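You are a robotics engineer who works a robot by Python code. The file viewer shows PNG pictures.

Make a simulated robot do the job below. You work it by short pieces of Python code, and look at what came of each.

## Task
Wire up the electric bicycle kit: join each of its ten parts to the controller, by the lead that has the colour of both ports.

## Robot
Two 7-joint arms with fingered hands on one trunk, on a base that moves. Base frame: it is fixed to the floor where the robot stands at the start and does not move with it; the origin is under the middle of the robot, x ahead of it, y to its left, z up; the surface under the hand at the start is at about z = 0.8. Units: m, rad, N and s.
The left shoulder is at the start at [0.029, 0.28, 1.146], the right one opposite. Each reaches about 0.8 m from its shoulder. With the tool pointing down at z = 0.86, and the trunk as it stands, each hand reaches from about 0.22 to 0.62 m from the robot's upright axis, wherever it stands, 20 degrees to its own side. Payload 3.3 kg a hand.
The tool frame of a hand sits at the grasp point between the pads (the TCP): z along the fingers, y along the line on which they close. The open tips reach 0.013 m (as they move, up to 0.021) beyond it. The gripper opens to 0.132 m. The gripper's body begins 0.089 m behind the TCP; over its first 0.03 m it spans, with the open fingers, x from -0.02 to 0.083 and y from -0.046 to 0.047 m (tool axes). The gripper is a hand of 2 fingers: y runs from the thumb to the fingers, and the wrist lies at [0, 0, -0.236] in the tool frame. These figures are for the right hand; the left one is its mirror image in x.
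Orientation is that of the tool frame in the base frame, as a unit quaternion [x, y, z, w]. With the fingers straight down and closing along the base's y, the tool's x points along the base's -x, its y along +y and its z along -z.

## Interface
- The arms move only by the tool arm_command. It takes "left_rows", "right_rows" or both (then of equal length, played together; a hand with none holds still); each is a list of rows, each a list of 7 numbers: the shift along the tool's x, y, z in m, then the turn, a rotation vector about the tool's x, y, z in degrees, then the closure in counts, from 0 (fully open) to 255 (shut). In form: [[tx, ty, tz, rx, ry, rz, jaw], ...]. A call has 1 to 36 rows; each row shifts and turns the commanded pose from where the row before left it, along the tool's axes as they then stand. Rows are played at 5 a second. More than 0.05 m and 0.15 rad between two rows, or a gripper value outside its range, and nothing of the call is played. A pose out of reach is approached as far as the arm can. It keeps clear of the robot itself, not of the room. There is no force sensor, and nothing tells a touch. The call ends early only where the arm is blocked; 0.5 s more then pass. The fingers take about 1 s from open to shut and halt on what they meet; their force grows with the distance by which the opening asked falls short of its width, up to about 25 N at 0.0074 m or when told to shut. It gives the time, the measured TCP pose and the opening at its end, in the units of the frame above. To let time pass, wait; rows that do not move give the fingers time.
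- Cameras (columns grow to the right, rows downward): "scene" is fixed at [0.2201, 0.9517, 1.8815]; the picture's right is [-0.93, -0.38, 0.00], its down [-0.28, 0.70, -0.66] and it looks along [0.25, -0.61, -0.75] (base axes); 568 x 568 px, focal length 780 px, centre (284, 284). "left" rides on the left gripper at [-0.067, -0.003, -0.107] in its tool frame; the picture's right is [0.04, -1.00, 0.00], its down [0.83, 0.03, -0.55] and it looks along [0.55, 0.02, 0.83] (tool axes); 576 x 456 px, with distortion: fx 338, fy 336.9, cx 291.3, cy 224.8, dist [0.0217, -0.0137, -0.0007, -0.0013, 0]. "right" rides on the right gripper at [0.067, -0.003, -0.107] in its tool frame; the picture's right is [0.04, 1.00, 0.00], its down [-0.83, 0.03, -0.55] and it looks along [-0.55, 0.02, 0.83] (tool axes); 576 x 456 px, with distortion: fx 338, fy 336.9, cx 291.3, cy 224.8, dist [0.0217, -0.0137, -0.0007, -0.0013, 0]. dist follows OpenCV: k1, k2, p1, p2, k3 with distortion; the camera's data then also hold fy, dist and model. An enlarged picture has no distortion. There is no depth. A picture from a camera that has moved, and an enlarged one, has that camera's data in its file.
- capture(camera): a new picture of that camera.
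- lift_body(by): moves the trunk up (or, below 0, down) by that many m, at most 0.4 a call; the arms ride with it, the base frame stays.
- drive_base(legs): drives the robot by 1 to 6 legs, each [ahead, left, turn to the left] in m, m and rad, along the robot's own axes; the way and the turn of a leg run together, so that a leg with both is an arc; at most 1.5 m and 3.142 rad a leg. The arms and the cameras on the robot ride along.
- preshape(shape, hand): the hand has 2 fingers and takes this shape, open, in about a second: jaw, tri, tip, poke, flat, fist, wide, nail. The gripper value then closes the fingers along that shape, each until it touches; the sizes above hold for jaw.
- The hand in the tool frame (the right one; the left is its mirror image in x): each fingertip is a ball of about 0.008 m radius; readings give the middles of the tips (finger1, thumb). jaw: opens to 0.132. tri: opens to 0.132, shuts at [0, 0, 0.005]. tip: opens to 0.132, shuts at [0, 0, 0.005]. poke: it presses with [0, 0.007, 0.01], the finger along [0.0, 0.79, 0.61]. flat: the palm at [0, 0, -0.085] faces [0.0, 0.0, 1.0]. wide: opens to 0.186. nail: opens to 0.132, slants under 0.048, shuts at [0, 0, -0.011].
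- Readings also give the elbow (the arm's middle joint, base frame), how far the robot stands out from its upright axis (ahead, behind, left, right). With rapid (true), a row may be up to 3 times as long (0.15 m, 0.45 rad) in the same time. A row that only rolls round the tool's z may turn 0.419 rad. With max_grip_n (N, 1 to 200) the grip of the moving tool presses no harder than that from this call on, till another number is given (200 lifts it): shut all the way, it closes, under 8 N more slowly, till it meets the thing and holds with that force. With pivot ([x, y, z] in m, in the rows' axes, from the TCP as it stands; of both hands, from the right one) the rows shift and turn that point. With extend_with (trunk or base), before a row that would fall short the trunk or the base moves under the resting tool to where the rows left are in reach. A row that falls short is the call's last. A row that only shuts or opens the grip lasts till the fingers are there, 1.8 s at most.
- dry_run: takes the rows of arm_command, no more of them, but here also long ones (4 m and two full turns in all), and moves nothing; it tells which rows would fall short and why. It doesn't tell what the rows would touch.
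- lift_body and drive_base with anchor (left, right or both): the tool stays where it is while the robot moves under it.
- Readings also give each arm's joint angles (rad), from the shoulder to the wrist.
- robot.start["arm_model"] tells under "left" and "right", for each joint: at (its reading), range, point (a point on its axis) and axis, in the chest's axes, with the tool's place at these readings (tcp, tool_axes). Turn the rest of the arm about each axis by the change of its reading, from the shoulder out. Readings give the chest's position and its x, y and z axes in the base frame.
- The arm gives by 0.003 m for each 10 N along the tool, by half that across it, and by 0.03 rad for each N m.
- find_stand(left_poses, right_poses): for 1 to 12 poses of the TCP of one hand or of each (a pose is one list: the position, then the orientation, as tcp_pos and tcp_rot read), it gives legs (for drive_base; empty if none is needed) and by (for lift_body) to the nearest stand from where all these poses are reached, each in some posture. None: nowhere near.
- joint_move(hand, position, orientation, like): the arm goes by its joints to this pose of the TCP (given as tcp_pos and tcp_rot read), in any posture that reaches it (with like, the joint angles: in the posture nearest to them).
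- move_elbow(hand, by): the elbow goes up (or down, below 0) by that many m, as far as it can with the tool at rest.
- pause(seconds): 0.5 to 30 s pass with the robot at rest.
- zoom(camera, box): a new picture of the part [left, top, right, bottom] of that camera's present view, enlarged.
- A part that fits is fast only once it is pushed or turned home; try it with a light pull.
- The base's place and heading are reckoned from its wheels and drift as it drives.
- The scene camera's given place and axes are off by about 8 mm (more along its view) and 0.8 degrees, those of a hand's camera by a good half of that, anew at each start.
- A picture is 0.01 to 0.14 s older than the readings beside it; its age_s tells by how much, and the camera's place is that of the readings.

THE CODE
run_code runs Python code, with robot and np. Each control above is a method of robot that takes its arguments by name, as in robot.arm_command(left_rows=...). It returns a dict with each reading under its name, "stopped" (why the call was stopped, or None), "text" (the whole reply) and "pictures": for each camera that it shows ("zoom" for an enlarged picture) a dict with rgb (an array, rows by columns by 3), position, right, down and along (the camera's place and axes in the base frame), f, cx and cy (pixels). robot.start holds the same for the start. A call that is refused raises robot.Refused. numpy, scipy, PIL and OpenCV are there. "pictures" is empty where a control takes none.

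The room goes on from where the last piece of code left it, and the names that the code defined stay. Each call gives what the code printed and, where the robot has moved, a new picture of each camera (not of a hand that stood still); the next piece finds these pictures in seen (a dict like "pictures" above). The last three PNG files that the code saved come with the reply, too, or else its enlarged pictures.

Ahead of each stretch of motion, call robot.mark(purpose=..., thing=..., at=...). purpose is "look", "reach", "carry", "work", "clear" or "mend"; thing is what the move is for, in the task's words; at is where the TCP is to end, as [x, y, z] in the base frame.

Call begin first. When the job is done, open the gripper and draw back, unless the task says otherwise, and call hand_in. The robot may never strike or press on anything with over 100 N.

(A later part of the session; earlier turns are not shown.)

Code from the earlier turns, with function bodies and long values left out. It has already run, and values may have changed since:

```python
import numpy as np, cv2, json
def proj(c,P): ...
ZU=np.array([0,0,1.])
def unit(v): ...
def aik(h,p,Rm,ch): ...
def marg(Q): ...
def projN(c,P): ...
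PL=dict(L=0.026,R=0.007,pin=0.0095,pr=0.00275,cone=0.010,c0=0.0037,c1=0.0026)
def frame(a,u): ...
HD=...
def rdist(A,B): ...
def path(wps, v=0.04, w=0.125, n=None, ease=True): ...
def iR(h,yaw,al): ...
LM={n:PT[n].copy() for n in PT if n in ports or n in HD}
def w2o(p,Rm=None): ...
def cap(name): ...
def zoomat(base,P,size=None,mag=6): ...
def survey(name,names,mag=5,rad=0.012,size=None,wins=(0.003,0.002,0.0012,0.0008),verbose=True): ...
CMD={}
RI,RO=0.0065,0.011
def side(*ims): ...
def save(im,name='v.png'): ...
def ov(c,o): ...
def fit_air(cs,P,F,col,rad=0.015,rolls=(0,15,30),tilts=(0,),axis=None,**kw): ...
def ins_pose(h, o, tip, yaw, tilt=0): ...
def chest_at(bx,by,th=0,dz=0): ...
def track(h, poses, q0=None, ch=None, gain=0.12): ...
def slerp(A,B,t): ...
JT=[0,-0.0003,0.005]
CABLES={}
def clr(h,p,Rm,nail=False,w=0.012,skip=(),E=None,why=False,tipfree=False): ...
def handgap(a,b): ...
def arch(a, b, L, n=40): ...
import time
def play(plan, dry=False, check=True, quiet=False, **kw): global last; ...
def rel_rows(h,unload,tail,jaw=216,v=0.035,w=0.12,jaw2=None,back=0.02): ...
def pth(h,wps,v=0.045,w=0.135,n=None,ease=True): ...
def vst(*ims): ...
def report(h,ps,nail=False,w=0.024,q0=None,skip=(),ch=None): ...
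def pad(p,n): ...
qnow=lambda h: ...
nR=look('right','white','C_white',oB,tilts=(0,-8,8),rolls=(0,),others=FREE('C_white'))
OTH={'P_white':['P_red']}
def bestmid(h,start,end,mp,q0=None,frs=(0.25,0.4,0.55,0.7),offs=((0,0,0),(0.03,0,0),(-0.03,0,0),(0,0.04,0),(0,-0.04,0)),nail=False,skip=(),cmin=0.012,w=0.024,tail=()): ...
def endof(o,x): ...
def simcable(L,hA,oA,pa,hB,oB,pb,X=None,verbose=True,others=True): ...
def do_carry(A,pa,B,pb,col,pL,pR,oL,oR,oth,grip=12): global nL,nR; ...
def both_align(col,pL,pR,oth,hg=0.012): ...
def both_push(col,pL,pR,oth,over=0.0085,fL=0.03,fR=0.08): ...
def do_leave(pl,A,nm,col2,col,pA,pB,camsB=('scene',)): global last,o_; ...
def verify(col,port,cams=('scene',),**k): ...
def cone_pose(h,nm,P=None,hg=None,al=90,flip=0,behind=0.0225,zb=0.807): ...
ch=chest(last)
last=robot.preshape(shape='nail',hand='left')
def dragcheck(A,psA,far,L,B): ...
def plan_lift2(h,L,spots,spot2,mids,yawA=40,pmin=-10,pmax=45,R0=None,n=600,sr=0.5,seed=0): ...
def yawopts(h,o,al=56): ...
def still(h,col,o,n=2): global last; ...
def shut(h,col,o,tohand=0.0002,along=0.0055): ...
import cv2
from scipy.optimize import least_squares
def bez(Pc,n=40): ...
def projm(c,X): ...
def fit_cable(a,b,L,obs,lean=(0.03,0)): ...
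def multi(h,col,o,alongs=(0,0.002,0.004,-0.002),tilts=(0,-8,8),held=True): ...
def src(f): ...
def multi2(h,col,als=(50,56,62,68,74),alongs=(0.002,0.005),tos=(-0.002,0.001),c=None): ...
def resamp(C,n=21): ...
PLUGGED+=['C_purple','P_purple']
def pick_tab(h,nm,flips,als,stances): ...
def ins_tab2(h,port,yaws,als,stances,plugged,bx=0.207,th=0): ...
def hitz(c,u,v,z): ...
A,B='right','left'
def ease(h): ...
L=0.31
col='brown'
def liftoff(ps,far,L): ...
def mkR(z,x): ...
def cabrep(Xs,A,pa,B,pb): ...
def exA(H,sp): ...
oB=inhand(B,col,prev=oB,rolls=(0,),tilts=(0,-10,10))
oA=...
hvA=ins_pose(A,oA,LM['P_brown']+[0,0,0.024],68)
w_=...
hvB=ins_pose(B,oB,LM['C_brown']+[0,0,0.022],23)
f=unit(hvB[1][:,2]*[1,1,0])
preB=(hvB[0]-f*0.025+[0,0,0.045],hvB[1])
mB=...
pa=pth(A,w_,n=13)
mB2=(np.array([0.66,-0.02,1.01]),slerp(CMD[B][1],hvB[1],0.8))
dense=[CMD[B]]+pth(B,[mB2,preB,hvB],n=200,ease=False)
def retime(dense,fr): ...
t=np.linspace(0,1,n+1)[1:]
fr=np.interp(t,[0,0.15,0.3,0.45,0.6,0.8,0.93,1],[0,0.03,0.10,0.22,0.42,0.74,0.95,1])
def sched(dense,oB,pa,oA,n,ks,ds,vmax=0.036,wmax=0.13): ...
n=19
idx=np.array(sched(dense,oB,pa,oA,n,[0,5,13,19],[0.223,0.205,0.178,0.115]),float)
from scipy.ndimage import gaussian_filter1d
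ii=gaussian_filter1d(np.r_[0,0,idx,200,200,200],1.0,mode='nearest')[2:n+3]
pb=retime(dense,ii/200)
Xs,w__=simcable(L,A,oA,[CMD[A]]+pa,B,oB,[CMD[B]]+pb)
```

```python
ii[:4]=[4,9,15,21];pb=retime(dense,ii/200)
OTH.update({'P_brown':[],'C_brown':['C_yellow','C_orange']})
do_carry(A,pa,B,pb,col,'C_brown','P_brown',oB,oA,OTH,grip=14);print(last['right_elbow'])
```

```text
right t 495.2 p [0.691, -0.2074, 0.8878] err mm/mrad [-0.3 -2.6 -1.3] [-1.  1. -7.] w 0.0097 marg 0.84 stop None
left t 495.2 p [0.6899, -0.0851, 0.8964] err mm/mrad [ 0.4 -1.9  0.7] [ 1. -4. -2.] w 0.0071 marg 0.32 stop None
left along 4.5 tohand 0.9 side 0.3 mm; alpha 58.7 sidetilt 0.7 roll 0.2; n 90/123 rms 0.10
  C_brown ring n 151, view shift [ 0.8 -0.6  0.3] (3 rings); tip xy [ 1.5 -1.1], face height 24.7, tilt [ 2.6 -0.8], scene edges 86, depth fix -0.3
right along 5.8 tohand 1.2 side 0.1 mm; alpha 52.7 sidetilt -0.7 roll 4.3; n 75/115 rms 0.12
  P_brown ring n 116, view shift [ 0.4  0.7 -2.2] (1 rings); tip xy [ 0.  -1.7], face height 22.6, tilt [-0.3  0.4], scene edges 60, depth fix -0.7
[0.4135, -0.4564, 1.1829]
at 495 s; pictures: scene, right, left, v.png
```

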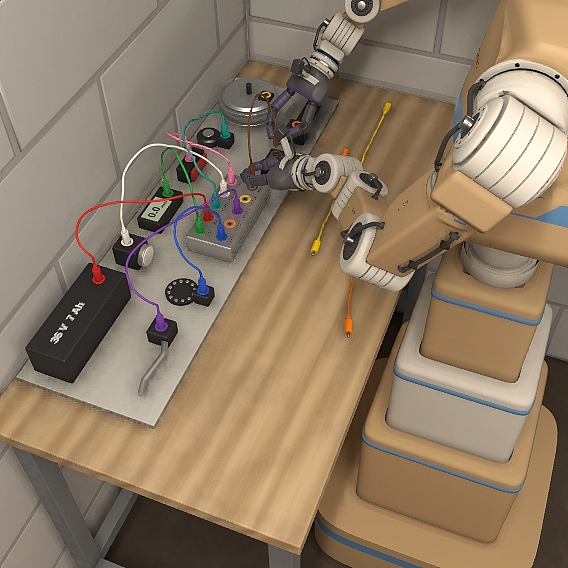

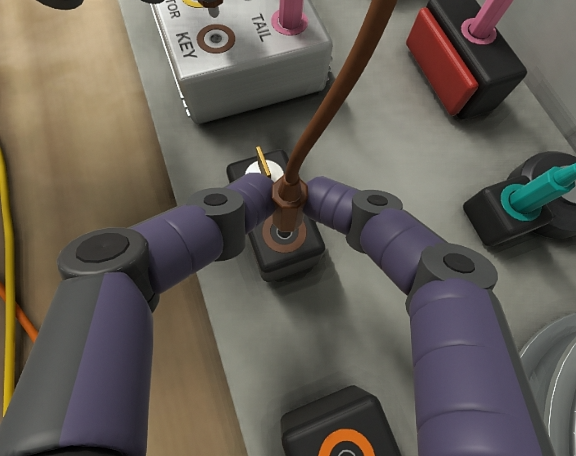

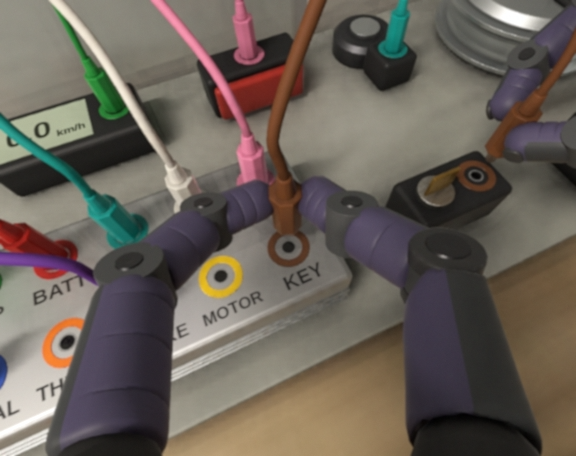

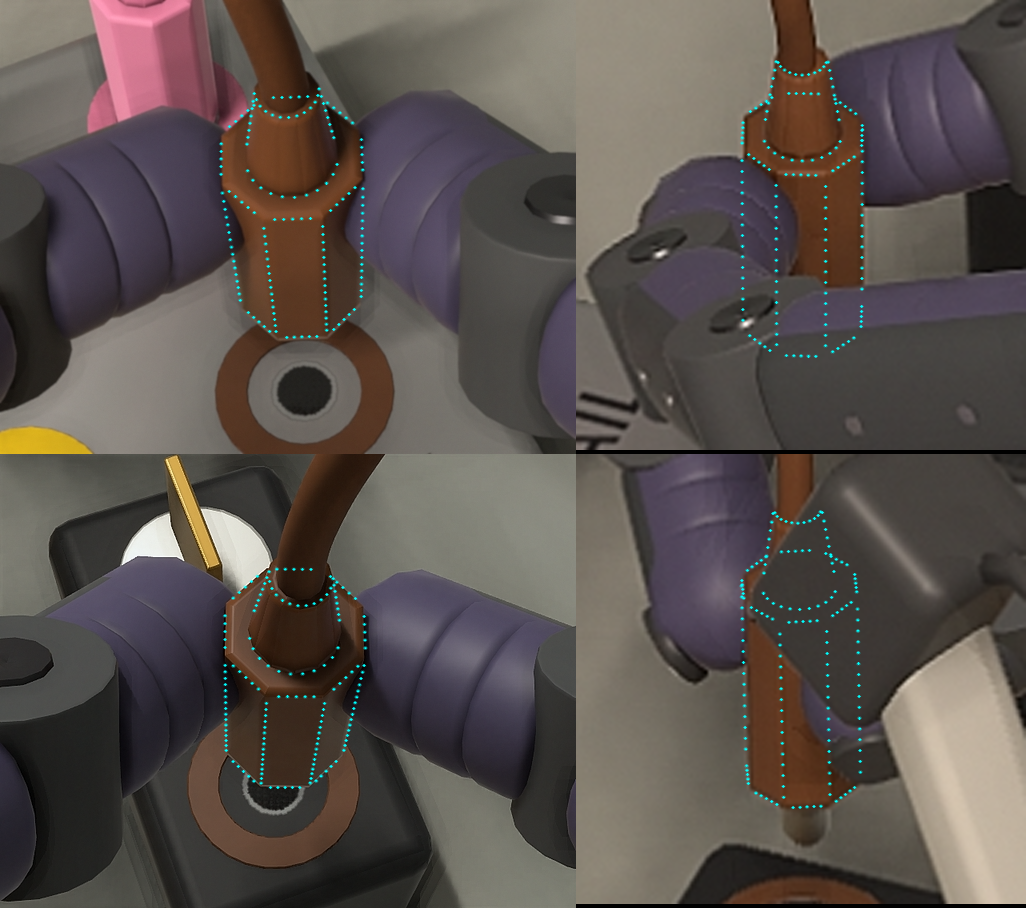

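```python
K=np.array([[x,y,z] for x in(0.690,0.6965) for y in(-0.185,-0.166) for z in(0.847,0.867)]);ims=[]
for cn in('left','right'):
    c=zoomat(cap(cn),K.mean(0),size=0.07);im=c['rgb'].copy()
    for p_ in K:
        u,v=proj(c,p_);cv2.circle(im,(int(u),int(v)),3,(0,255,255),-1)
    ims.append(im)
save(side(*ims))
```

```text
at 495 s; pictures: v.png
```

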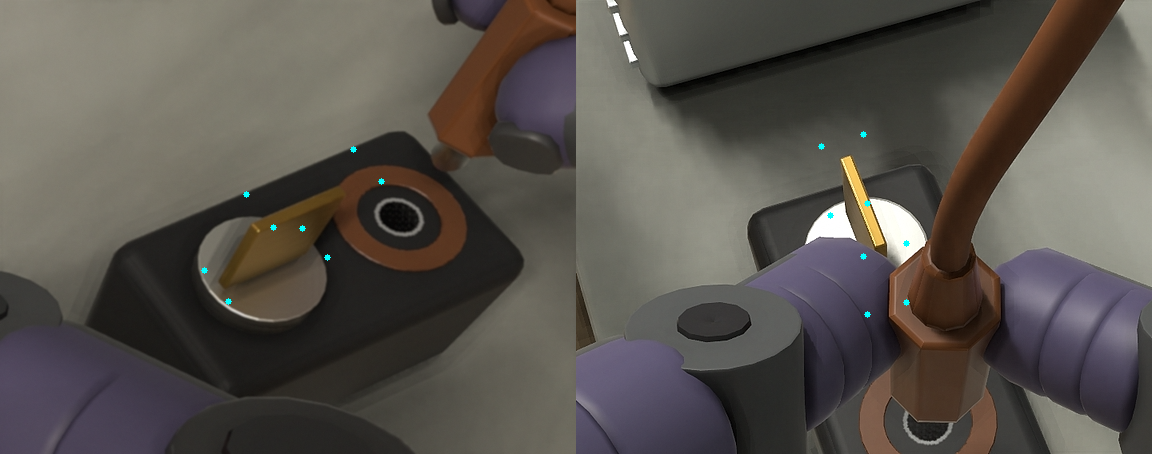

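```python
both_align(col,'C_brown','P_brown',OTH)
```

```text
left room when home (7.3, 'C_purple')
right room when home (5.8, 'key')
left t 496.1 p [0.6909, -0.0835, 0.885] err mm/mrad [ 1.6 -1.1  1.9] [ 3. -6. -3.] w 0.0071 marg 0.31 stop None
right t 496.1 p [0.6901, -0.2043, 0.8771] err mm/mrad [-1.  -1.4 -1.4] [-2.  6. -5.] w 0.0097 marg 0.86 stop None
left along 4.4 tohand 1.2 side 0.2 mm; alpha 59.7 sidetilt 0.5 roll 0.1; n 102/128 rms 0.09
  C_brown ring n 103, view shift [1.6 0.3 0.9] (3 rings); tip xy [0.2 0.3], face height 11.3, tilt [-0.8  0.7], scene edges 78, depth fix 0.6
right along 5.3 tohand 1.4 side 0.2 mm; alpha 52.7 sidetilt -0.3 roll -0.2; n 78/116 rms 0.12
  P_brown ring n 47, view shift [0. 0. 0.] (0 rings); tip xy [-0.5  0.5], face height 12.0, tilt [0.  0.1], scene edges 45, depth fix 1.4
at 496 s; pictures: scene, right, left, v.png
```

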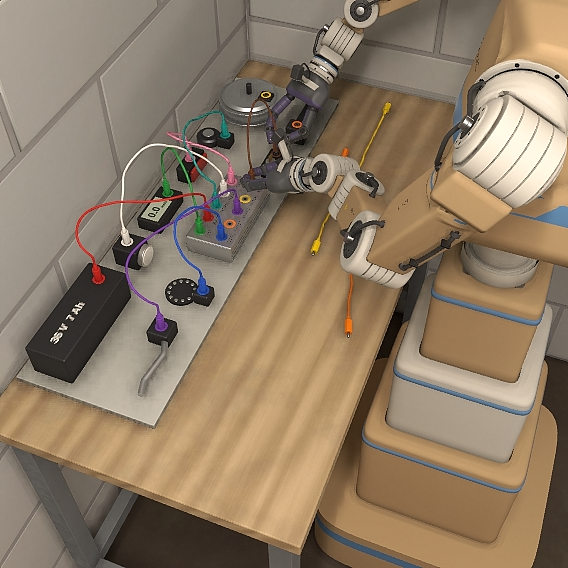

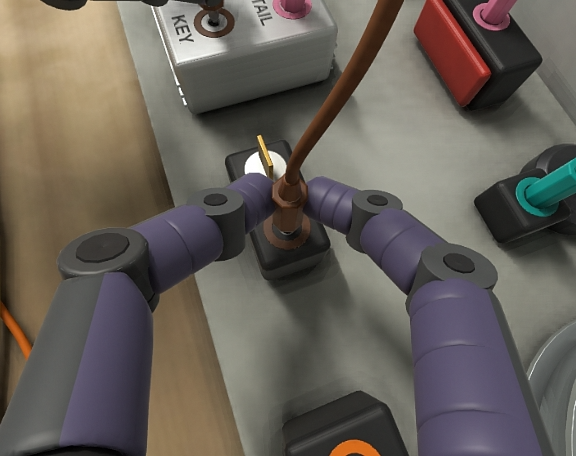

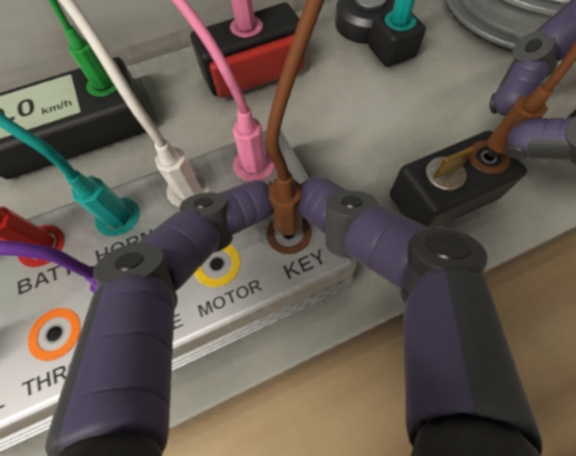

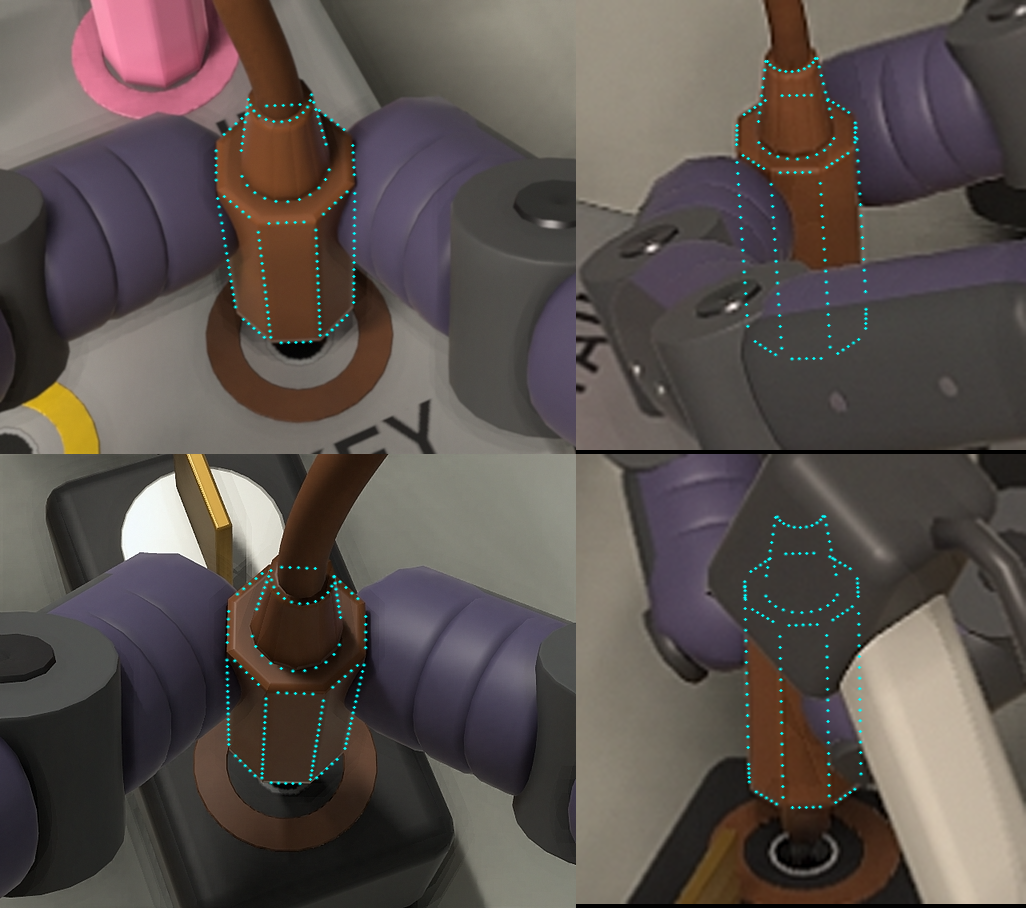

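```python
nR['tip'][:2]*=0.6
both_push(col,'C_brown','P_brown',OTH,fL=0.03,fR=0.05)
```

```text
left t 498.0 p [0.6913, -0.0844, 0.8726] err mm/mrad [ 1.8 -1.6  9.3] [ -3. -17.  -3.] w 0.0083 marg 0.30 stop None
right t 498.0 p [0.6912, -0.2039, 0.8646] err mm/mrad [-0.4 -1.2  6.6] [ 6. -8. -1.] w 0.0105 marg 0.86 stop None
left along 3.5 tohand 1.6 side 0.8 mm; alpha 60.2 sidetilt 0.5 roll -0.1; n 103/126 rms 0.09
  C_brown ring n 47, view shift [ 0.8 -0.5 -0.3] (1 rings); tip xy [-0.1  0.4], face height 0.2, tilt [-0.6  0.5], scene edges 80, depth fix -0.4
right along 3.8 tohand 2.1 side 0.2 mm; alpha 56.0 sidetilt -3.5 roll 5.6; n 88/123 rms 0.11
  P_brown ring n 57, view shift [ 0.3  2.4 -2.3] (1 rings); tip xy [-0.1 -0.1], face height 0.4, tilt [-3.  -1.2], scene edges 28, depth fix -1.1
at 498 s; pictures: scene, right, left, v.png
```

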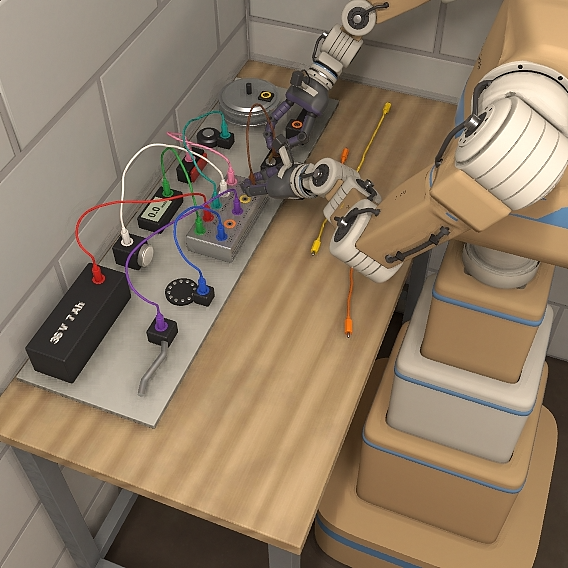

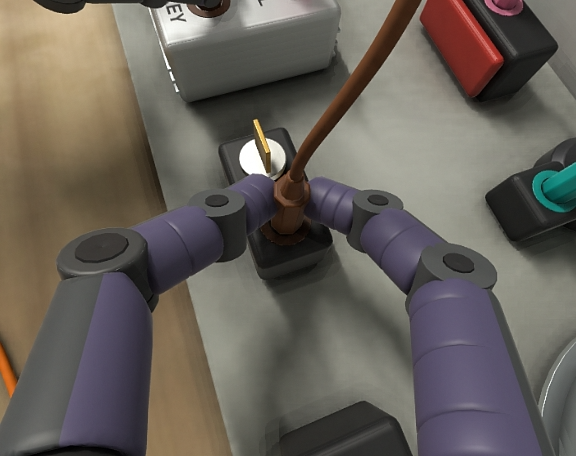

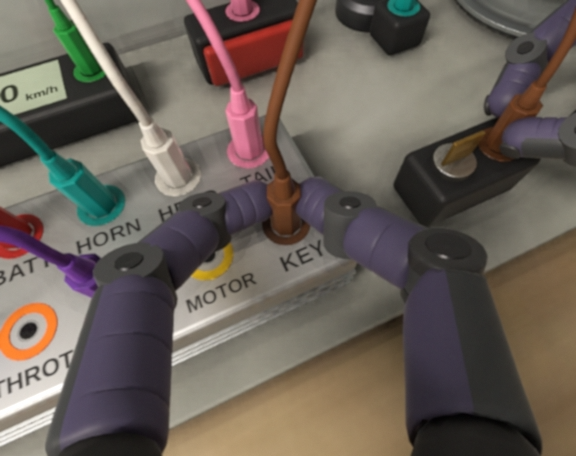

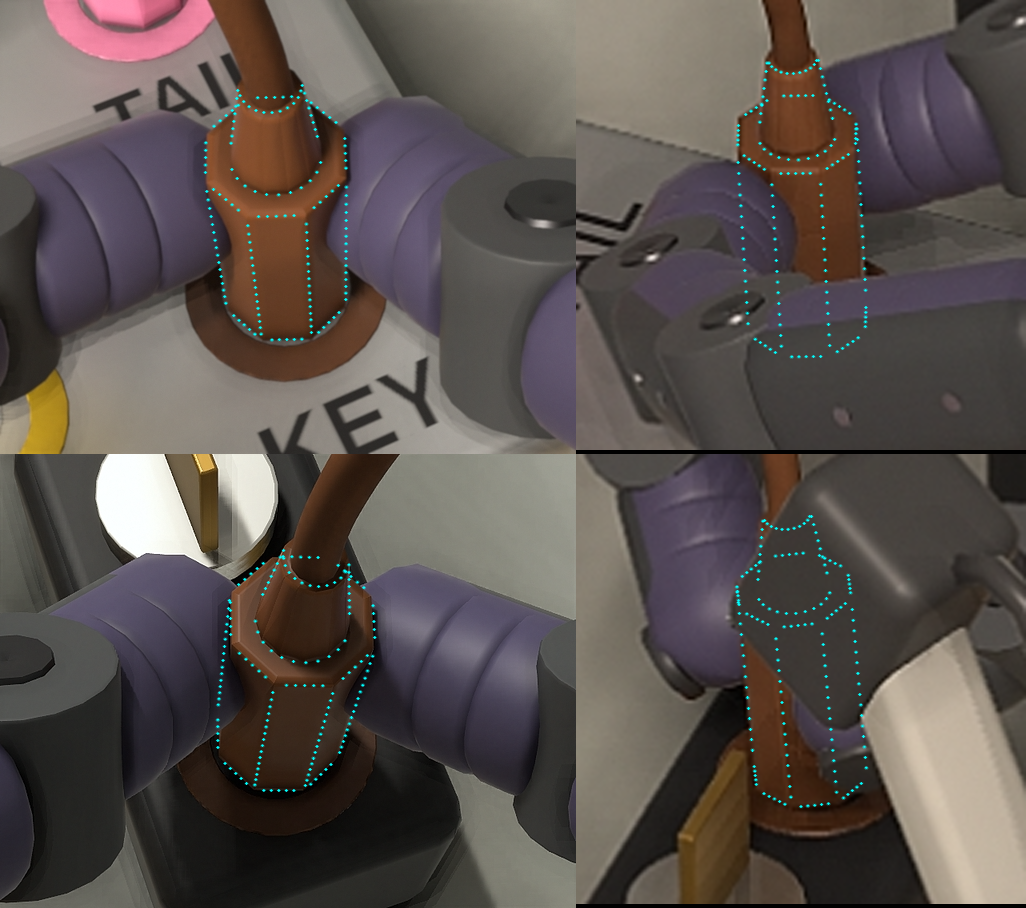

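```python
PLUGGED+=['C_brown','P_brown'];CABLES['brown']=arch('C_brown','P_brown',0.31)
ims=verify('pink','C_pink',('left',))+verify('white','C_white',('left',))+verify('teal','C_teal',('left',))
b=cap('left');ims2=[zoomat(b,LM[k]+[0,0,0.002],size=0.03)['rgb'] for k in('C_pink','C_white','C_teal')]
vst(side(*ims),side(*ims2))
stances=[(-0.019,0.10),(-0.019,0.15),(-0.019,0.195),(-0.05,0.15),(-0.05,0.195),(-0.075,0.195)]
P0=list(PLUGGED);print(stances)
ins_tab2('left','C_yellow',(0,),(50,58,66),stances,P0)
ins_tab2('left','C_orange',(0,),(50,58,66),stances,P0)
def widest(port,yaw,al=55,up=0.045):
    Rm=iR('right',yaw,al);tp=w2o(LM[port]+[0,0,up]-Rm@JT,Rm);o=[]
    for by,dz in stances:
        Q,E=aik('right',*tp,chest_at(0.207,by,0,dz));k=(Q[:,6]>0.8)&(Q[:,2]<0.1);o.append('%.3f/%.2f'%(E[k,1].min(),marg(Q[k]).max()) if k.any() else '.')
    print(port,yaw,' '.join(o),clr('right',*w2o(LM[port]+[0,0,0.017]-Rm@JT,Rm),why=True))
for yaw in(-25,-15,-5,5): widest('P_yellow',yaw)
for yaw in(-25,-15,-5,5): widest('P_orange',yaw)
pick_tab('left','yellowL',(-10,0),(100,106),stances);pick_tab('left','orangeL',(-10,),(100,106),stances);pick_tab('right','orangeR',(-10,10),(100,),stances)
```

```text
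no ring seen
C_pink left face [-0.6  0.5  0.4] as height -0.3 132 167
C_white left face [-0.3  0.1 -0.3] as height -0.7 122 159
C_teal left face [ 0.8  0.5 -1.4] as height -0.5 117 164
[(-0.019, 0.1), (-0.019, 0.15), (-0.019, 0.195), (-0.05, 0.15), (-0.05, 0.195), (-0.075, 0.195)]
left C_yellow yaw   0 al 50 0.31 0.27 0.20 0.37 0.32 0.40 (-1.0, 'C_purple')
left C_yellow yaw   0 al 58 0.29 0.24 0.15 0.34 0.27 0.36 (0.1, 'C_purple')
left C_yellow yaw   0 al 66 0.22 0.17 0.04 0.28 0.19 0.28 (0.5, 'C_purple')
left C_orange yaw   0 al 50 0.52 0.50 0.45 0.59 0.54 0.60 (-0.9, 'C_blue')
left C_orange yaw   0 al 58 0.50 0.47 0.42 0.51 0.49 0.49 (0.2, 'C_blue')
left C_orange yaw   0 al 66 0.31 0.38 0.34 0.42 0.42 0.48 (0.6, 'C_blue')
P_yellow -25 -0.460/0.77 -0.448/0.80 -0.430/0.74 -0.461/0.74 -0.442/0.70 -0.449/0.67 (7.3, 'motor')
P_yellow -15 -0.480/0.80 -0.475/0.82 -0.458/0.58 -0.490/0.82 -0.472/0.75 -0.480/0.70 (7.3, 'motor')
P_yellow -5 -0.444/0.75 -0.492/0.74 -0.470/0.79 -0.510/0.73 -0.453/0.64 -0.503/0.56 (7.3, 'motor')
P_yellow 5 -0.519/0.78 -0.512/0.83 -0.493/0.84 -0.529/0.76 -0.513/0.79 -0.527/0.78 (7.3, 'motor')
P_orange -25 -0.450/0.26 -0.435/0.34 -0.421/0.43 -0.439/0.27 -0.427/0.37 -0.431/0.34 (7.1, 'or')
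P_orange -15 -0.482/0.42 -0.464/0.58 -0.450/0.66 -0.470/0.46 -0.457/0.57 -0.462/0.50 (7.1, 'or')
P_orange -5 -0.511/0.44 -0.494/0.60 -0.470/0.77 -0.502/0.63 -0.487/0.79 -0.493/0.74 (7.1, 'or')
P_orange 5 -0.534/0.43 -0.518/0.58 -0.501/0.75 -0.531/0.59 -0.514/0.75 -0.522/0.77 (7.1, 'or')
left yellowL flip -10 al 100 0.28/2.7 0.26/2.3 0.20/1.9 0.36/2.6 0.32/2.2 0.41/2.3 
left yellowL flip -10 al 106 0.34/2.6 0.35/2.4 0.29/2.1 0.46/2.5 0.41/2.2 0.50/2.2 
left yellowL flip 0 al 100 0.18/2.8 0.27/2.6 0.23/1.9 0.31/2.7 0.35/2.3 0.43/2.5 
left yellowL flip 0 al 106 0.25/2.8 0.38/2.5 0.33/2.3 0.39/2.6 0.45/2.4 0.53/2.4 
left orangeL flip -10 al 100 0.06/2.9 0.29/2.7 0.48/2.5 0.35/2.6 0.54/2.5 0.58/2.4 
left orangeL flip -10 al 106 0.24/2.8 0.46/2.5 0.62/2.4 0.52/2.5 0.68/2.3 0.69/2.2 
right orangeR flip -10 al 100 0.46/2.5 0.58/2.4 0.66/2.3 0.53/2.5 0.62/2.4 0.58/2.4 
right orangeR flip 10 al 100 0.52/2.2 0.58/2.1 0.62/2.0 0.57/2.2 0.62/2.1 0.61/2.1
at 498 s; pictures: v.png
```

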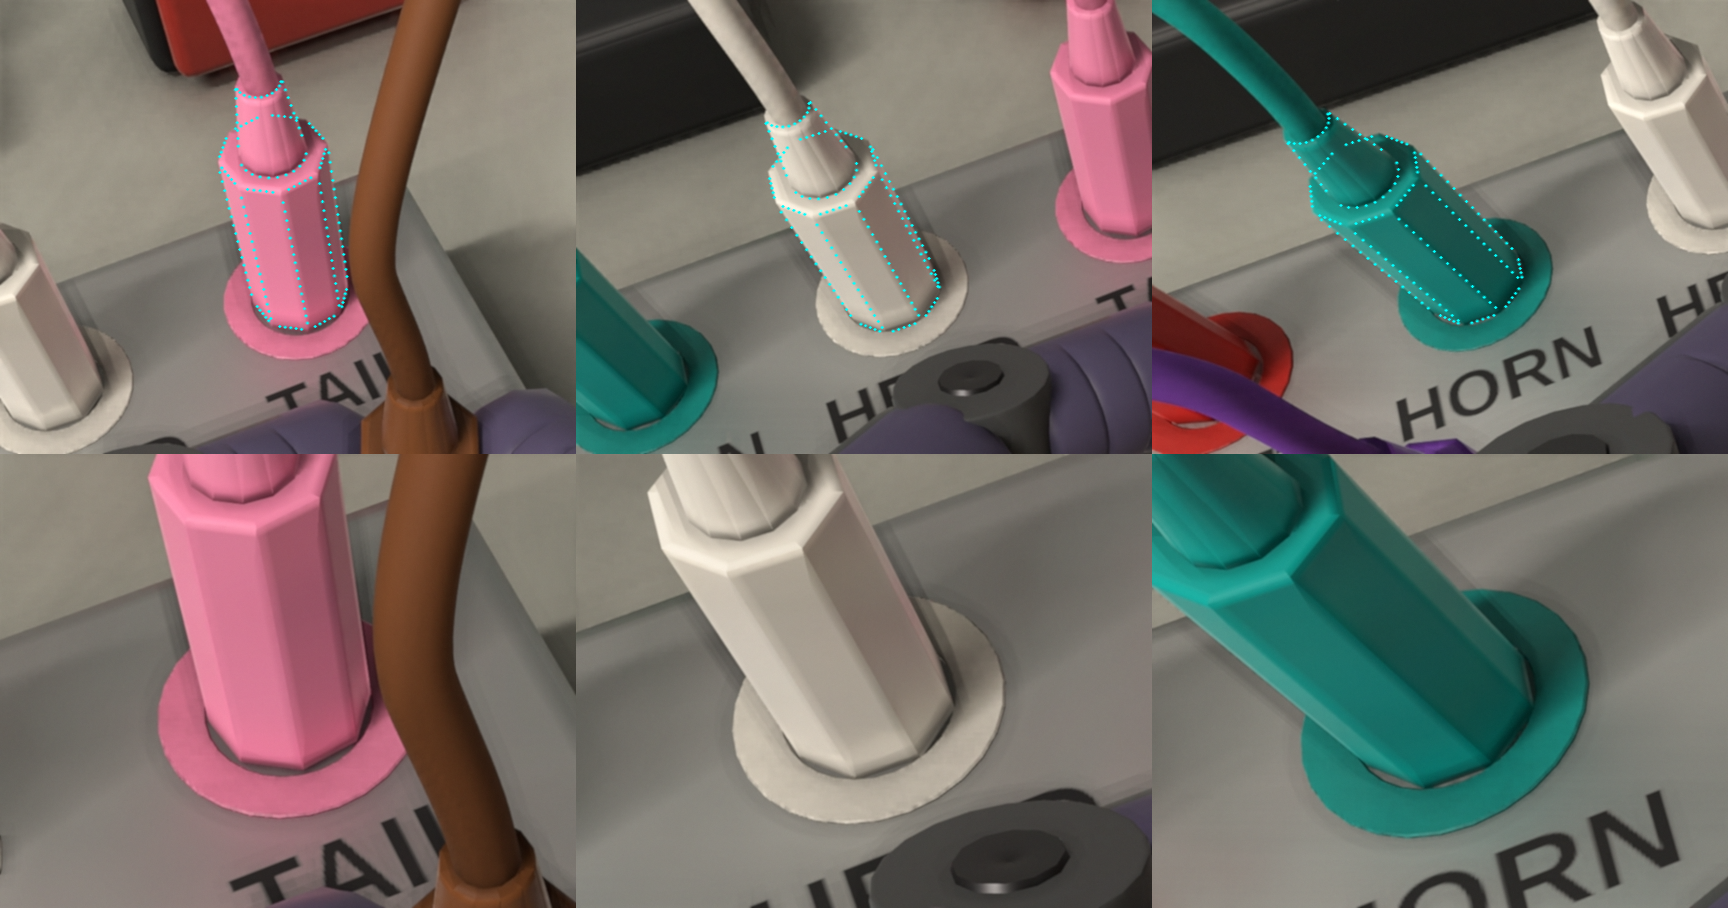

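```python
from scipy.ndimage import map_coordinates,gaussian_filter
print(RI,RO)
def seat(cn,port,show=False):
    col=port[2:];P=LM[port]+[0,0,PL['L']/2];c=zoomat(cap(cn),P-[0,0,0.003],size=0.055)
    if c is None: return None
    try: o=fit_air([c],P,frame(-ZU,c['p']-P),col,rad=0.004,rolls=(0,15,30),sp=(.002,.002,.003))
    except Exception: return None
    face=o['P']+o['F'][:,0]*PL['L']/2;C=hitz(c,*proj(c,face),LM[port][2]);img=gaussian_filter(c['rgb'].astype(float),(1,1,0));toc=np.arctan2(*(c['p']-C)[1::-1])
    for win in(0.0025,0.001):
        pts=[]
        for th in toc+np.radians(np.linspace(-105,105,50)):
            rs=RO+np.linspace(-win,win,41);U=projN(c,C+np.outer(rs,[np.cos(th),np.sin(th),0]));v=np.stack([map_coordinates(img[:,:,i],[U[:,1],U[:,0]],order=1) for i in range(3)],1)
            g=np.linalg.norm(np.gradient(v,axis=0),axis=1);j=g[2:-2].argmax()+2;w=g[j-2:j+3]**2;r=rs[j-2:j+3]@w/w.sum();pts.append(C[:2]+r*np.array([np.cos(th),np.sin(th)]))
        pts=np.array(pts);s_=least_squares(lambda x:np.r_[(np.linalg.norm(pts-x[:2],axis=1)-x[2])*1e3,(x[2]-RO)*1e4],np.r_[C[:2],RO],loss='cauchy',f_scale=0.08,x_scale=1e-3);C=np.r_[s_.x[:2],C[2]]
    d=unit(face-c['p']);side_=unit(np.cross(d,ZU));e=np.cross(side_,d);hgt=(face-C)@e/e[2];nin=int((np.abs(s_.fun)<0.15).sum())
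    print('%-9s %-5s height %.2f side %.2f tilt %s  plug %d/%d ring %d'%(port,cn,hgt*1e3,(face-C)@side_*1e3,np.degrees(o['F'][:2,0]).round(1),o['n'],o['N'],nin))
    im=ov(c,o)
    for p_ in pts:
        u,v=proj(c,np.r_[p_,C[2]]);cv2.circle(im,(int(u),int(v)),1,(255,0,0),-1)
    return im
ims=[seat('left',p_) for p_ in('C_pink','C_white','C_teal')]
ims2=[seat('scene',p_) for p_ in PLUGGED if 'brown' not in p_]
vst(side(*ims),side(*[i for i in ims2 if i is not None][:3]))
```

```text
0.0065 0.011
C_pink    left  height 0.25 side 0.05 tilt [-1.4  0.9]  plug 135/168 ring 31
C_white   left  height -0.61 side 0.16 tilt [-0.7 -0.3]  plug 127/162 ring 50
C_teal    left  height -0.15 side -0.01 tilt [-0.3 -0.1]  plug 119/164 ring 50
C_green   scene height -0.67 side -0.07 tilt [-0.3  0.1]  plug 117/127 ring 25
P_green   scene height 0.10 side -0.23 tilt [-4.   1.9]  plug 145/165 ring 45
C_pink    scene height 0.34 side 0.08 tilt [-1.7  0.8]  plug 145/159 ring 20
P_pink    scene height 0.45 side 0.16 tilt [-2.4 -1.8]  plug 96/100 ring 33
C_white   scene height 0.25 side 0.28 tilt [ 1.  -1.9]  plug 125/133 ring 32
P_white   scene height 0.36 side 0.02 tilt [-1.3 -1.1]  plug 138/150 ring 44
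C_red     scene height -0.10 side -0.23 tilt [-2.  -1.8]  plug 78/90 ring 37
P_red     scene height -0.57 side 0.12 tilt [-0.5  0.5]  plug 140/157 ring 47
C_teal    scene height -0.20 side 0.21 tilt [-0.  0.]  plug 116/122 ring 39
P_teal    scene height 0.15 side -0.63 tilt [-1.  -0.3]  plug 132/146 ring 43
C_blue    scene height -0.03 side 0.27 tilt [-0.3 -2.2]  plug 126/138 ring 40
P_blue    scene height 0.34 side -0.02 tilt [-0.  -1.1]  plug 136/150 ring 49
C_purple  scene height -0.34 side 0.05 tilt [-0.5  0. ]  plug 123/135 ring 39
P_purple  scene height -0.90 side 0.23 tilt [-0.4  1. ]  plug 129/145 ring 45
at 498 s; pictures: v.png
```

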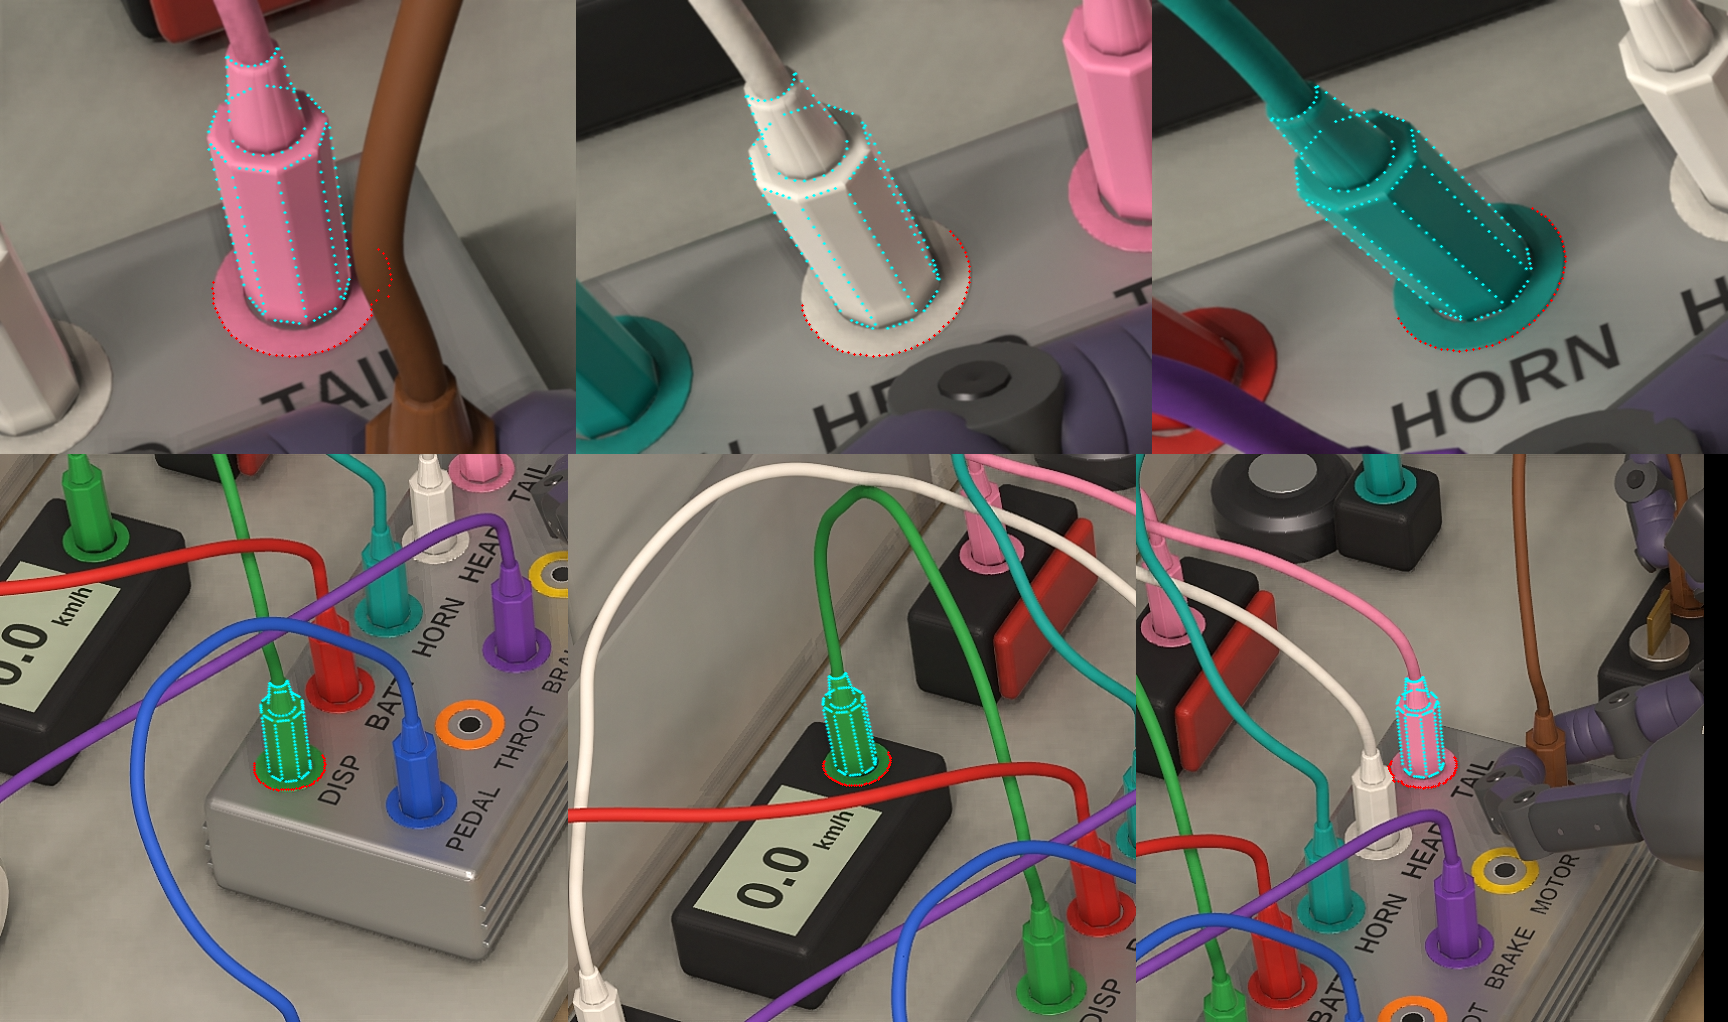

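```python
bs=cap('scene')
CABLES['brown']=fit_cable('C_brown','P_brown',0.31,[(bs,[(247,165),(247,140),(247,118),(252,106),(262,105),(270,113),(272,130)]),(cap('left'),[(275,150),(276,110),(290,55),(305,5)]),(cap('right'),[(305,150),(340,105),(380,50),(405,5)])])
A,B='left','right';nm='yellowL'
o_=survey('scene',['yellowL','yellowR','orangeL'],size=0.06)
LM[nm]=LM[nm]+[0.002,0,0];HD[nm]=95.0
pk=cone_pose(A,nm,al=105,flip=-6);hov=(pk[0]+[0,0,0.045],pk[1]);print(hov[0].round(3))
stA=(CMD[A][0]-CMD[A][1][:,2]*0.025+[0,0,0.007],CMD[A][1]);mA=bestmid(A,stA,hov,[0.60,-0.05,0.90],skip=('C_brown','brown'),offs=((0,0,0),(0.02,0,0),(0,0.03,0),(0,0.06,0)))
plA=rel_rows(A,0.007,[mA,hov],v=0.04,w=0.125,jaw=219,back=0.025);report(A,plA[0],skip=('C_brown','brown'),w=0.018)
ms,qs,E=track(A,plA[0]);print(ms.round(2));print([clr(A,*x,why=True,w=0.018,skip=('C_brown','brown')) for x in plA[0][:8]])
W1=(np.array([0.63,-0.165,0.965]),iR(B,25,56))
for mp,fr in(((0.665,-0.215,0.915),0.35),((0.66,-0.20,0.92),0.4)):
    plB=rel_rows(B,0.005,[(np.array(mp),slerp(CMD[B][1],W1[1],fr)),W1],v=0.02,w=0.11,jaw=217,jaw2=192,back=0.02);report(B,plB[0],skip=('P_brown','brown'),w=0.02)
    ms,qs,E=track(B,plB[0]);print(E[:,1].round(3),[round(float(aik(B,*x,ch)[1][:,1].min()),3) for x in plB[0]]);print([clr(B,*x,why=True,w=0.02) for x in plB[0]])
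print('gap',[round(handgap(a,b)*1e3) for a,b in zip(pad(plA[0],20),pad(plB[0],20))])
```

```text
C_brown res 4.9 len err 6 top [ 0.739 -0.16   0.981] x 0.694 0.74
scene yellowL [ 2.3  0.1 -0.1] 81 0.08 95.3
scene yellowR [-0.   0.3 -0. ] 88 0.08 -87.6
scene orangeL not found
[ 0.542 -0.044  0.841]
left mid [ 0.6  -0.05  0.9 ] margin 0.34 clear 28
left 17 rows, margin 0.32 at 0 clear (6.4, 'C_purple') at 0 end [ 0.99 -0.05 -1.52  1.06 -1.08 -0.39  2.48]
[0.32 0.32 0.34 0.37 0.35 0.32 0.5  0.57 0.57 0.58 0.52 0.51 0.49 0.5
 0.42 0.38 0.35]
[(6.4, 'C_purple'), (6.4, 'C_purple'), (8.7, 'C_purple'), (13.8, 'C_purple'), (28.5, 'ctl'), (36.2, 'ctl'), (41.8, 'ctl'), (46.5, 'ctl')]
right 12 rows, margin 0.46 at 11 clear (-27.5, 'rwall') at 7 end [ 0.29  0.72 -1.05  2.06  0.16 -0.82  2.31]
[-0.429 -0.429 -0.434 -0.457 -0.482 -0.497 -0.507 -0.512 -0.511 -0.501
 -0.484 -0.473] [-0.441, -0.441, -0.445, -0.466, -0.489, -0.504, -0.515, -0.52, -0.52, -0.513, -0.499, -0.49]
[(1.7, 'P_brown'), (1.7, 'P_brown'), (1.1, 'P_brown'), (3.8, 'P_brown'), (7.1, 'cab_brown'), (12.0, 'cab_brown'), (21.2, 'cab_brown'), (30.5, 'cab_brown'), (41.4, 'cab_brown'), (53.0, 'cab_brown'), (66.4, 'cab_brown'), (72.1, 'cab_brown')]
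right 12 rows, margin 0.46 at 11 clear (-20.9, 'rwall') at 7 end [ 0.36  0.75 -1.14  2.06  0.2  -0.82  2.35]
[-0.429 -0.429 -0.434 -0.457 -0.48  -0.494 -0.502 -0.506 -0.504 -0.499
 -0.486 -0.478] [-0.441, -0.441, -0.445, -0.466, -0.488, -0.502, -0.51, -0.514, -0.513, -0.508, -0.497, -0.49]
[(1.7, 'P_brown'), (1.7, 'P_brown'), (1.1, 'P_brown'), (3.4, 'P_brown'), (2.7, 'cab_brown'), (7.1, 'cab_brown'), (17.5, 'cab_brown'), (29.8, 'cab_brown'), (43.0, 'cab_brown'), (55.4, 'cab_brown'), (67.4, 'cab_brown'), (72.1, 'cab_brown')]
gap [72, 72, 77, 90, 101, 102, 101, 100, 99, 98, 89, 77, 69, 59, 49, 43, 42, 42, 42, 42]
at 498 s; pictures: 2135_zoom.png, 2136_zoom.png, 2137_zoom.png
```

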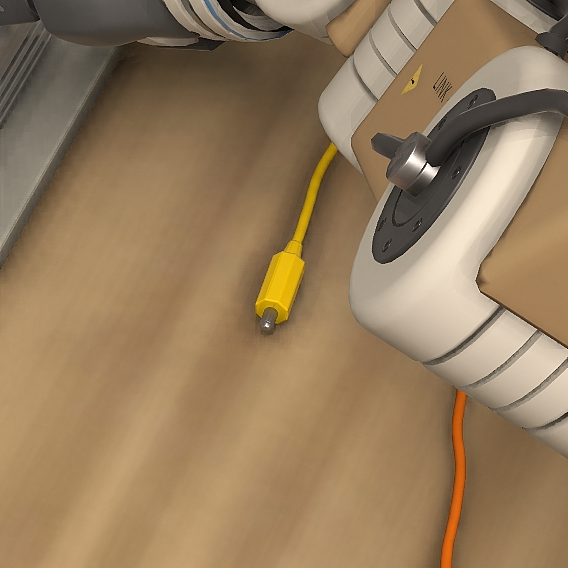

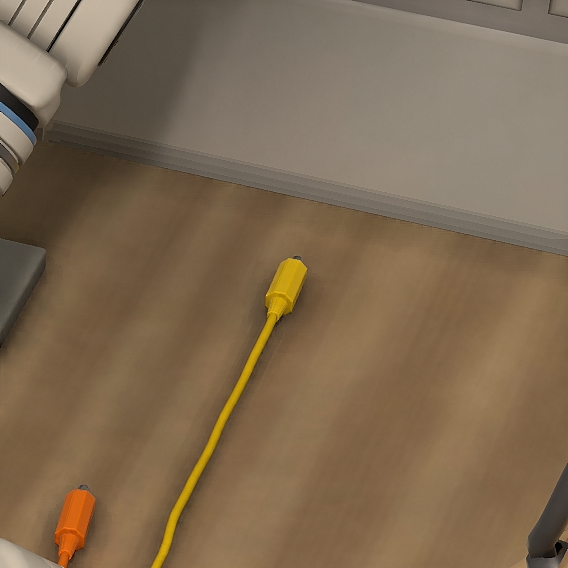

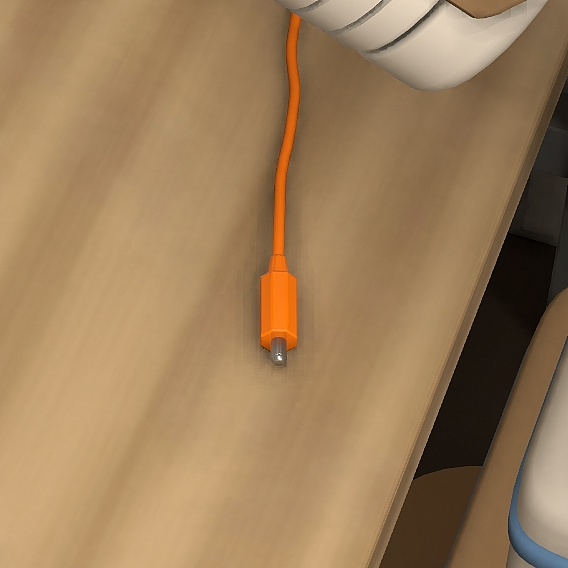

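```python
print(qnow('right').round(2),last['right_elbow'])
pkA=cone_pose(A,nm,al=105,flip=-6)
rg=np.random.default_rng(2);best_=None;t0=time.time()
x0=np.array([0.02, 0.665,-0.205,0.90,75,45, 0.645,-0.15,0.94,55,42])
sg=np.array([0.002,0.008,0.008,0.008,6,6,0.01,0.012,0.012,8,6])
def mkB(x): return rel_rows(B,0.005,[(x[1:4],iR(B,x[4],x[5])),(x[6:9],iR(B,x[9],x[10]))],v=0.02,w=0.11,jaw=217,jaw2=200,back=float(np.clip(x[0],0.016,0.03)))
for i in range(420):
    x=x0 if best_ is None else best_[1]+sg*rg.normal(0,1 if i<200 else 0.4,len(sg))*(rg.random(len(sg))<0.6)
    if x[10]>62 or x[10]<35: continue
    p_=mkB(x)[0];Es=[aik(B,*y,ch)[1] for y in p_[3:]]
    if any(len(E)==0 for E in Es): continue
    wd_=min(E[:,1].min() for E in Es);c_=min(clr(B,*y,w=0.024,skip=('P_brown',)) for y in p_[5:]);g_=min(handgap(hov,p_[-1]),handgap(pkA,p_[-1]))
    sc=min(wd_,-0.465)*10-10*max(0,0.012-c_)-5*max(0,0.06-g_)-0.004*len(p_)
    if best_ is None or sc>best_[0]: best_=(sc,x,wd_,c_,g_,len(p_))
    if time.time()-t0>120: break
print(i,best_[1].round(3),best_[2:])
plB=mkB(best_[1]);ms,qs,E=track(B,plB[0]);print(ms.round(2),E[:,1].round(3));print([clr(B,*x,why=True,w=0.02) for x in plB[0]])
```

```text
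[ 0.82  0.58 -1.29  0.9  -0.57  0.46  2.09] [0.421, -0.4357, 1.1703]
419 [ 1.6000e-02  6.7000e-01 -2.3500e-01  9.0600e-01  7.9548e+01  3.0188e+01
  6.6300e-01 -1.5500e-01  9.3500e-01  5.1969e+01  3.5222e+01] (np.float64(-0.4651518013522666), np.float64(0.011878700644718566), np.float64(0.0668070714273099), 13)
[0.82 0.82 0.84 0.86 0.74 0.66 0.58 0.54 0.54 0.42 0.31 0.21 0.2 ] [-0.429 -0.429 -0.434 -0.455 -0.456 -0.452 -0.445 -0.45  -0.456 -0.459
 -0.458 -0.455 -0.453]
[(1.7, 'P_brown'), (1.7, 'P_brown'), (1.1, 'P_brown'), (6.7, 'P_brown'), (12.5, 'P_brown'), (17.5, 'P_brown'), (20.5, 'cab_brown'), (21.6, 'cab_brown'), (14.5, 'cab_brown'), (13.2, 'cab_brown'), (15.1, 'cab_brown'), (22.6, 'cab_brown'), (26.1, 'cab_brown')]
at 498 s; pictures: none, as the robot has not moved
```

```python
print(qs[-4:].round(2))
pl={A:plA,B:plB};print('gap',[round(handgap(a,b)*1e3) for a,b in zip(pad(plA[0],18),pad(plB[0],18))]);play(pl,dry=True)
W2_=(np.array([0.605,-0.055,0.93]),iR(B,38,56));ps=path([plB[0][-1],W2_],0.025,0.1);ms,qs2,E=track(B,ps,qs[-1]);print(ms.round(2),[round(float(aik(B,*x,ch)[1][:,1].min()),3) for x in ps],[clr(B,*x,why=True,w=0.033) for x in ps])
```

```text
[[ 1.11  0.68 -1.43  1.44 -0.88 -0.08  2.59]
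 [ 1.03  0.67 -1.32  1.53 -0.88 -0.21  2.69]
 [ 0.97  0.66 -1.28  1.6  -0.84 -0.33  2.79]
 [ 0.92  0.65 -1.22  1.62 -0.84 -0.39  2.8 ]]
gap [72, 72, 77, 95, 120, 135, 146, 150, 137, 123, 113, 105, 92, 83, 75, 68, 67, 67]
17 rows; ok
[0.2  0.26 0.34 0.49 0.64 0.65] [-0.461, -0.461, -0.458, -0.45, -0.435, -0.427] [(28.9, 'cab_brown'), (48.7, 'cab_brown'), (47.1, 'cab_brown'), (52.4, 'cab_brown'), (63.8, 'cab_brown'), (69.9, 'cab_brown')]
at 498 s; pictures: scene
```

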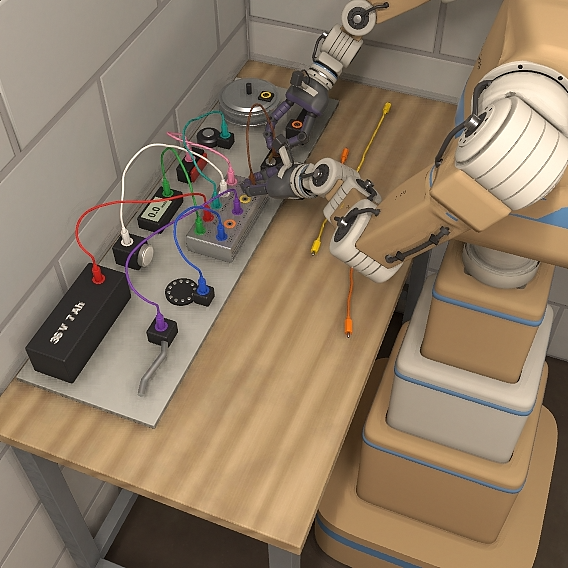

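```python
do_leave(pl,A,nm,'yellow','brown','C_brown','P_brown',camsB=('scene',))
print(qnow(A).round(2),qnow(B).round(2),last['right_elbow'])
```

```text
left t 502.4 p [0.5433, -0.0475, 0.8424] err mm/mrad [ 1.6 -3.   1. ] [ 2. -1. -4.] w 0.0197 marg 0.35 stop None
right t 502.4 p [0.663, -0.1565, 0.9353] err mm/mrad [ 0.2 -1.1  0. ] [ 2. -3. -5.] w 0.0282 marg 0.13 stop None
left yellowL [-0.6  2.1 -0.1] 104 0.05 95.5
C_brown scene face [ 0.2 -0.1 -0.2] tilt [ 0.  -0.1] 128 140
P_brown scene hidden
[ 0.97 -0.05 -1.49  1.09 -1.11 -0.44  2.49] [ 0.98  0.68 -1.33  1.68 -0.79 -0.39  2.87] [0.435, -0.4619, 1.2107]
at 503 s; pictures: scene, right, left, v.png
```

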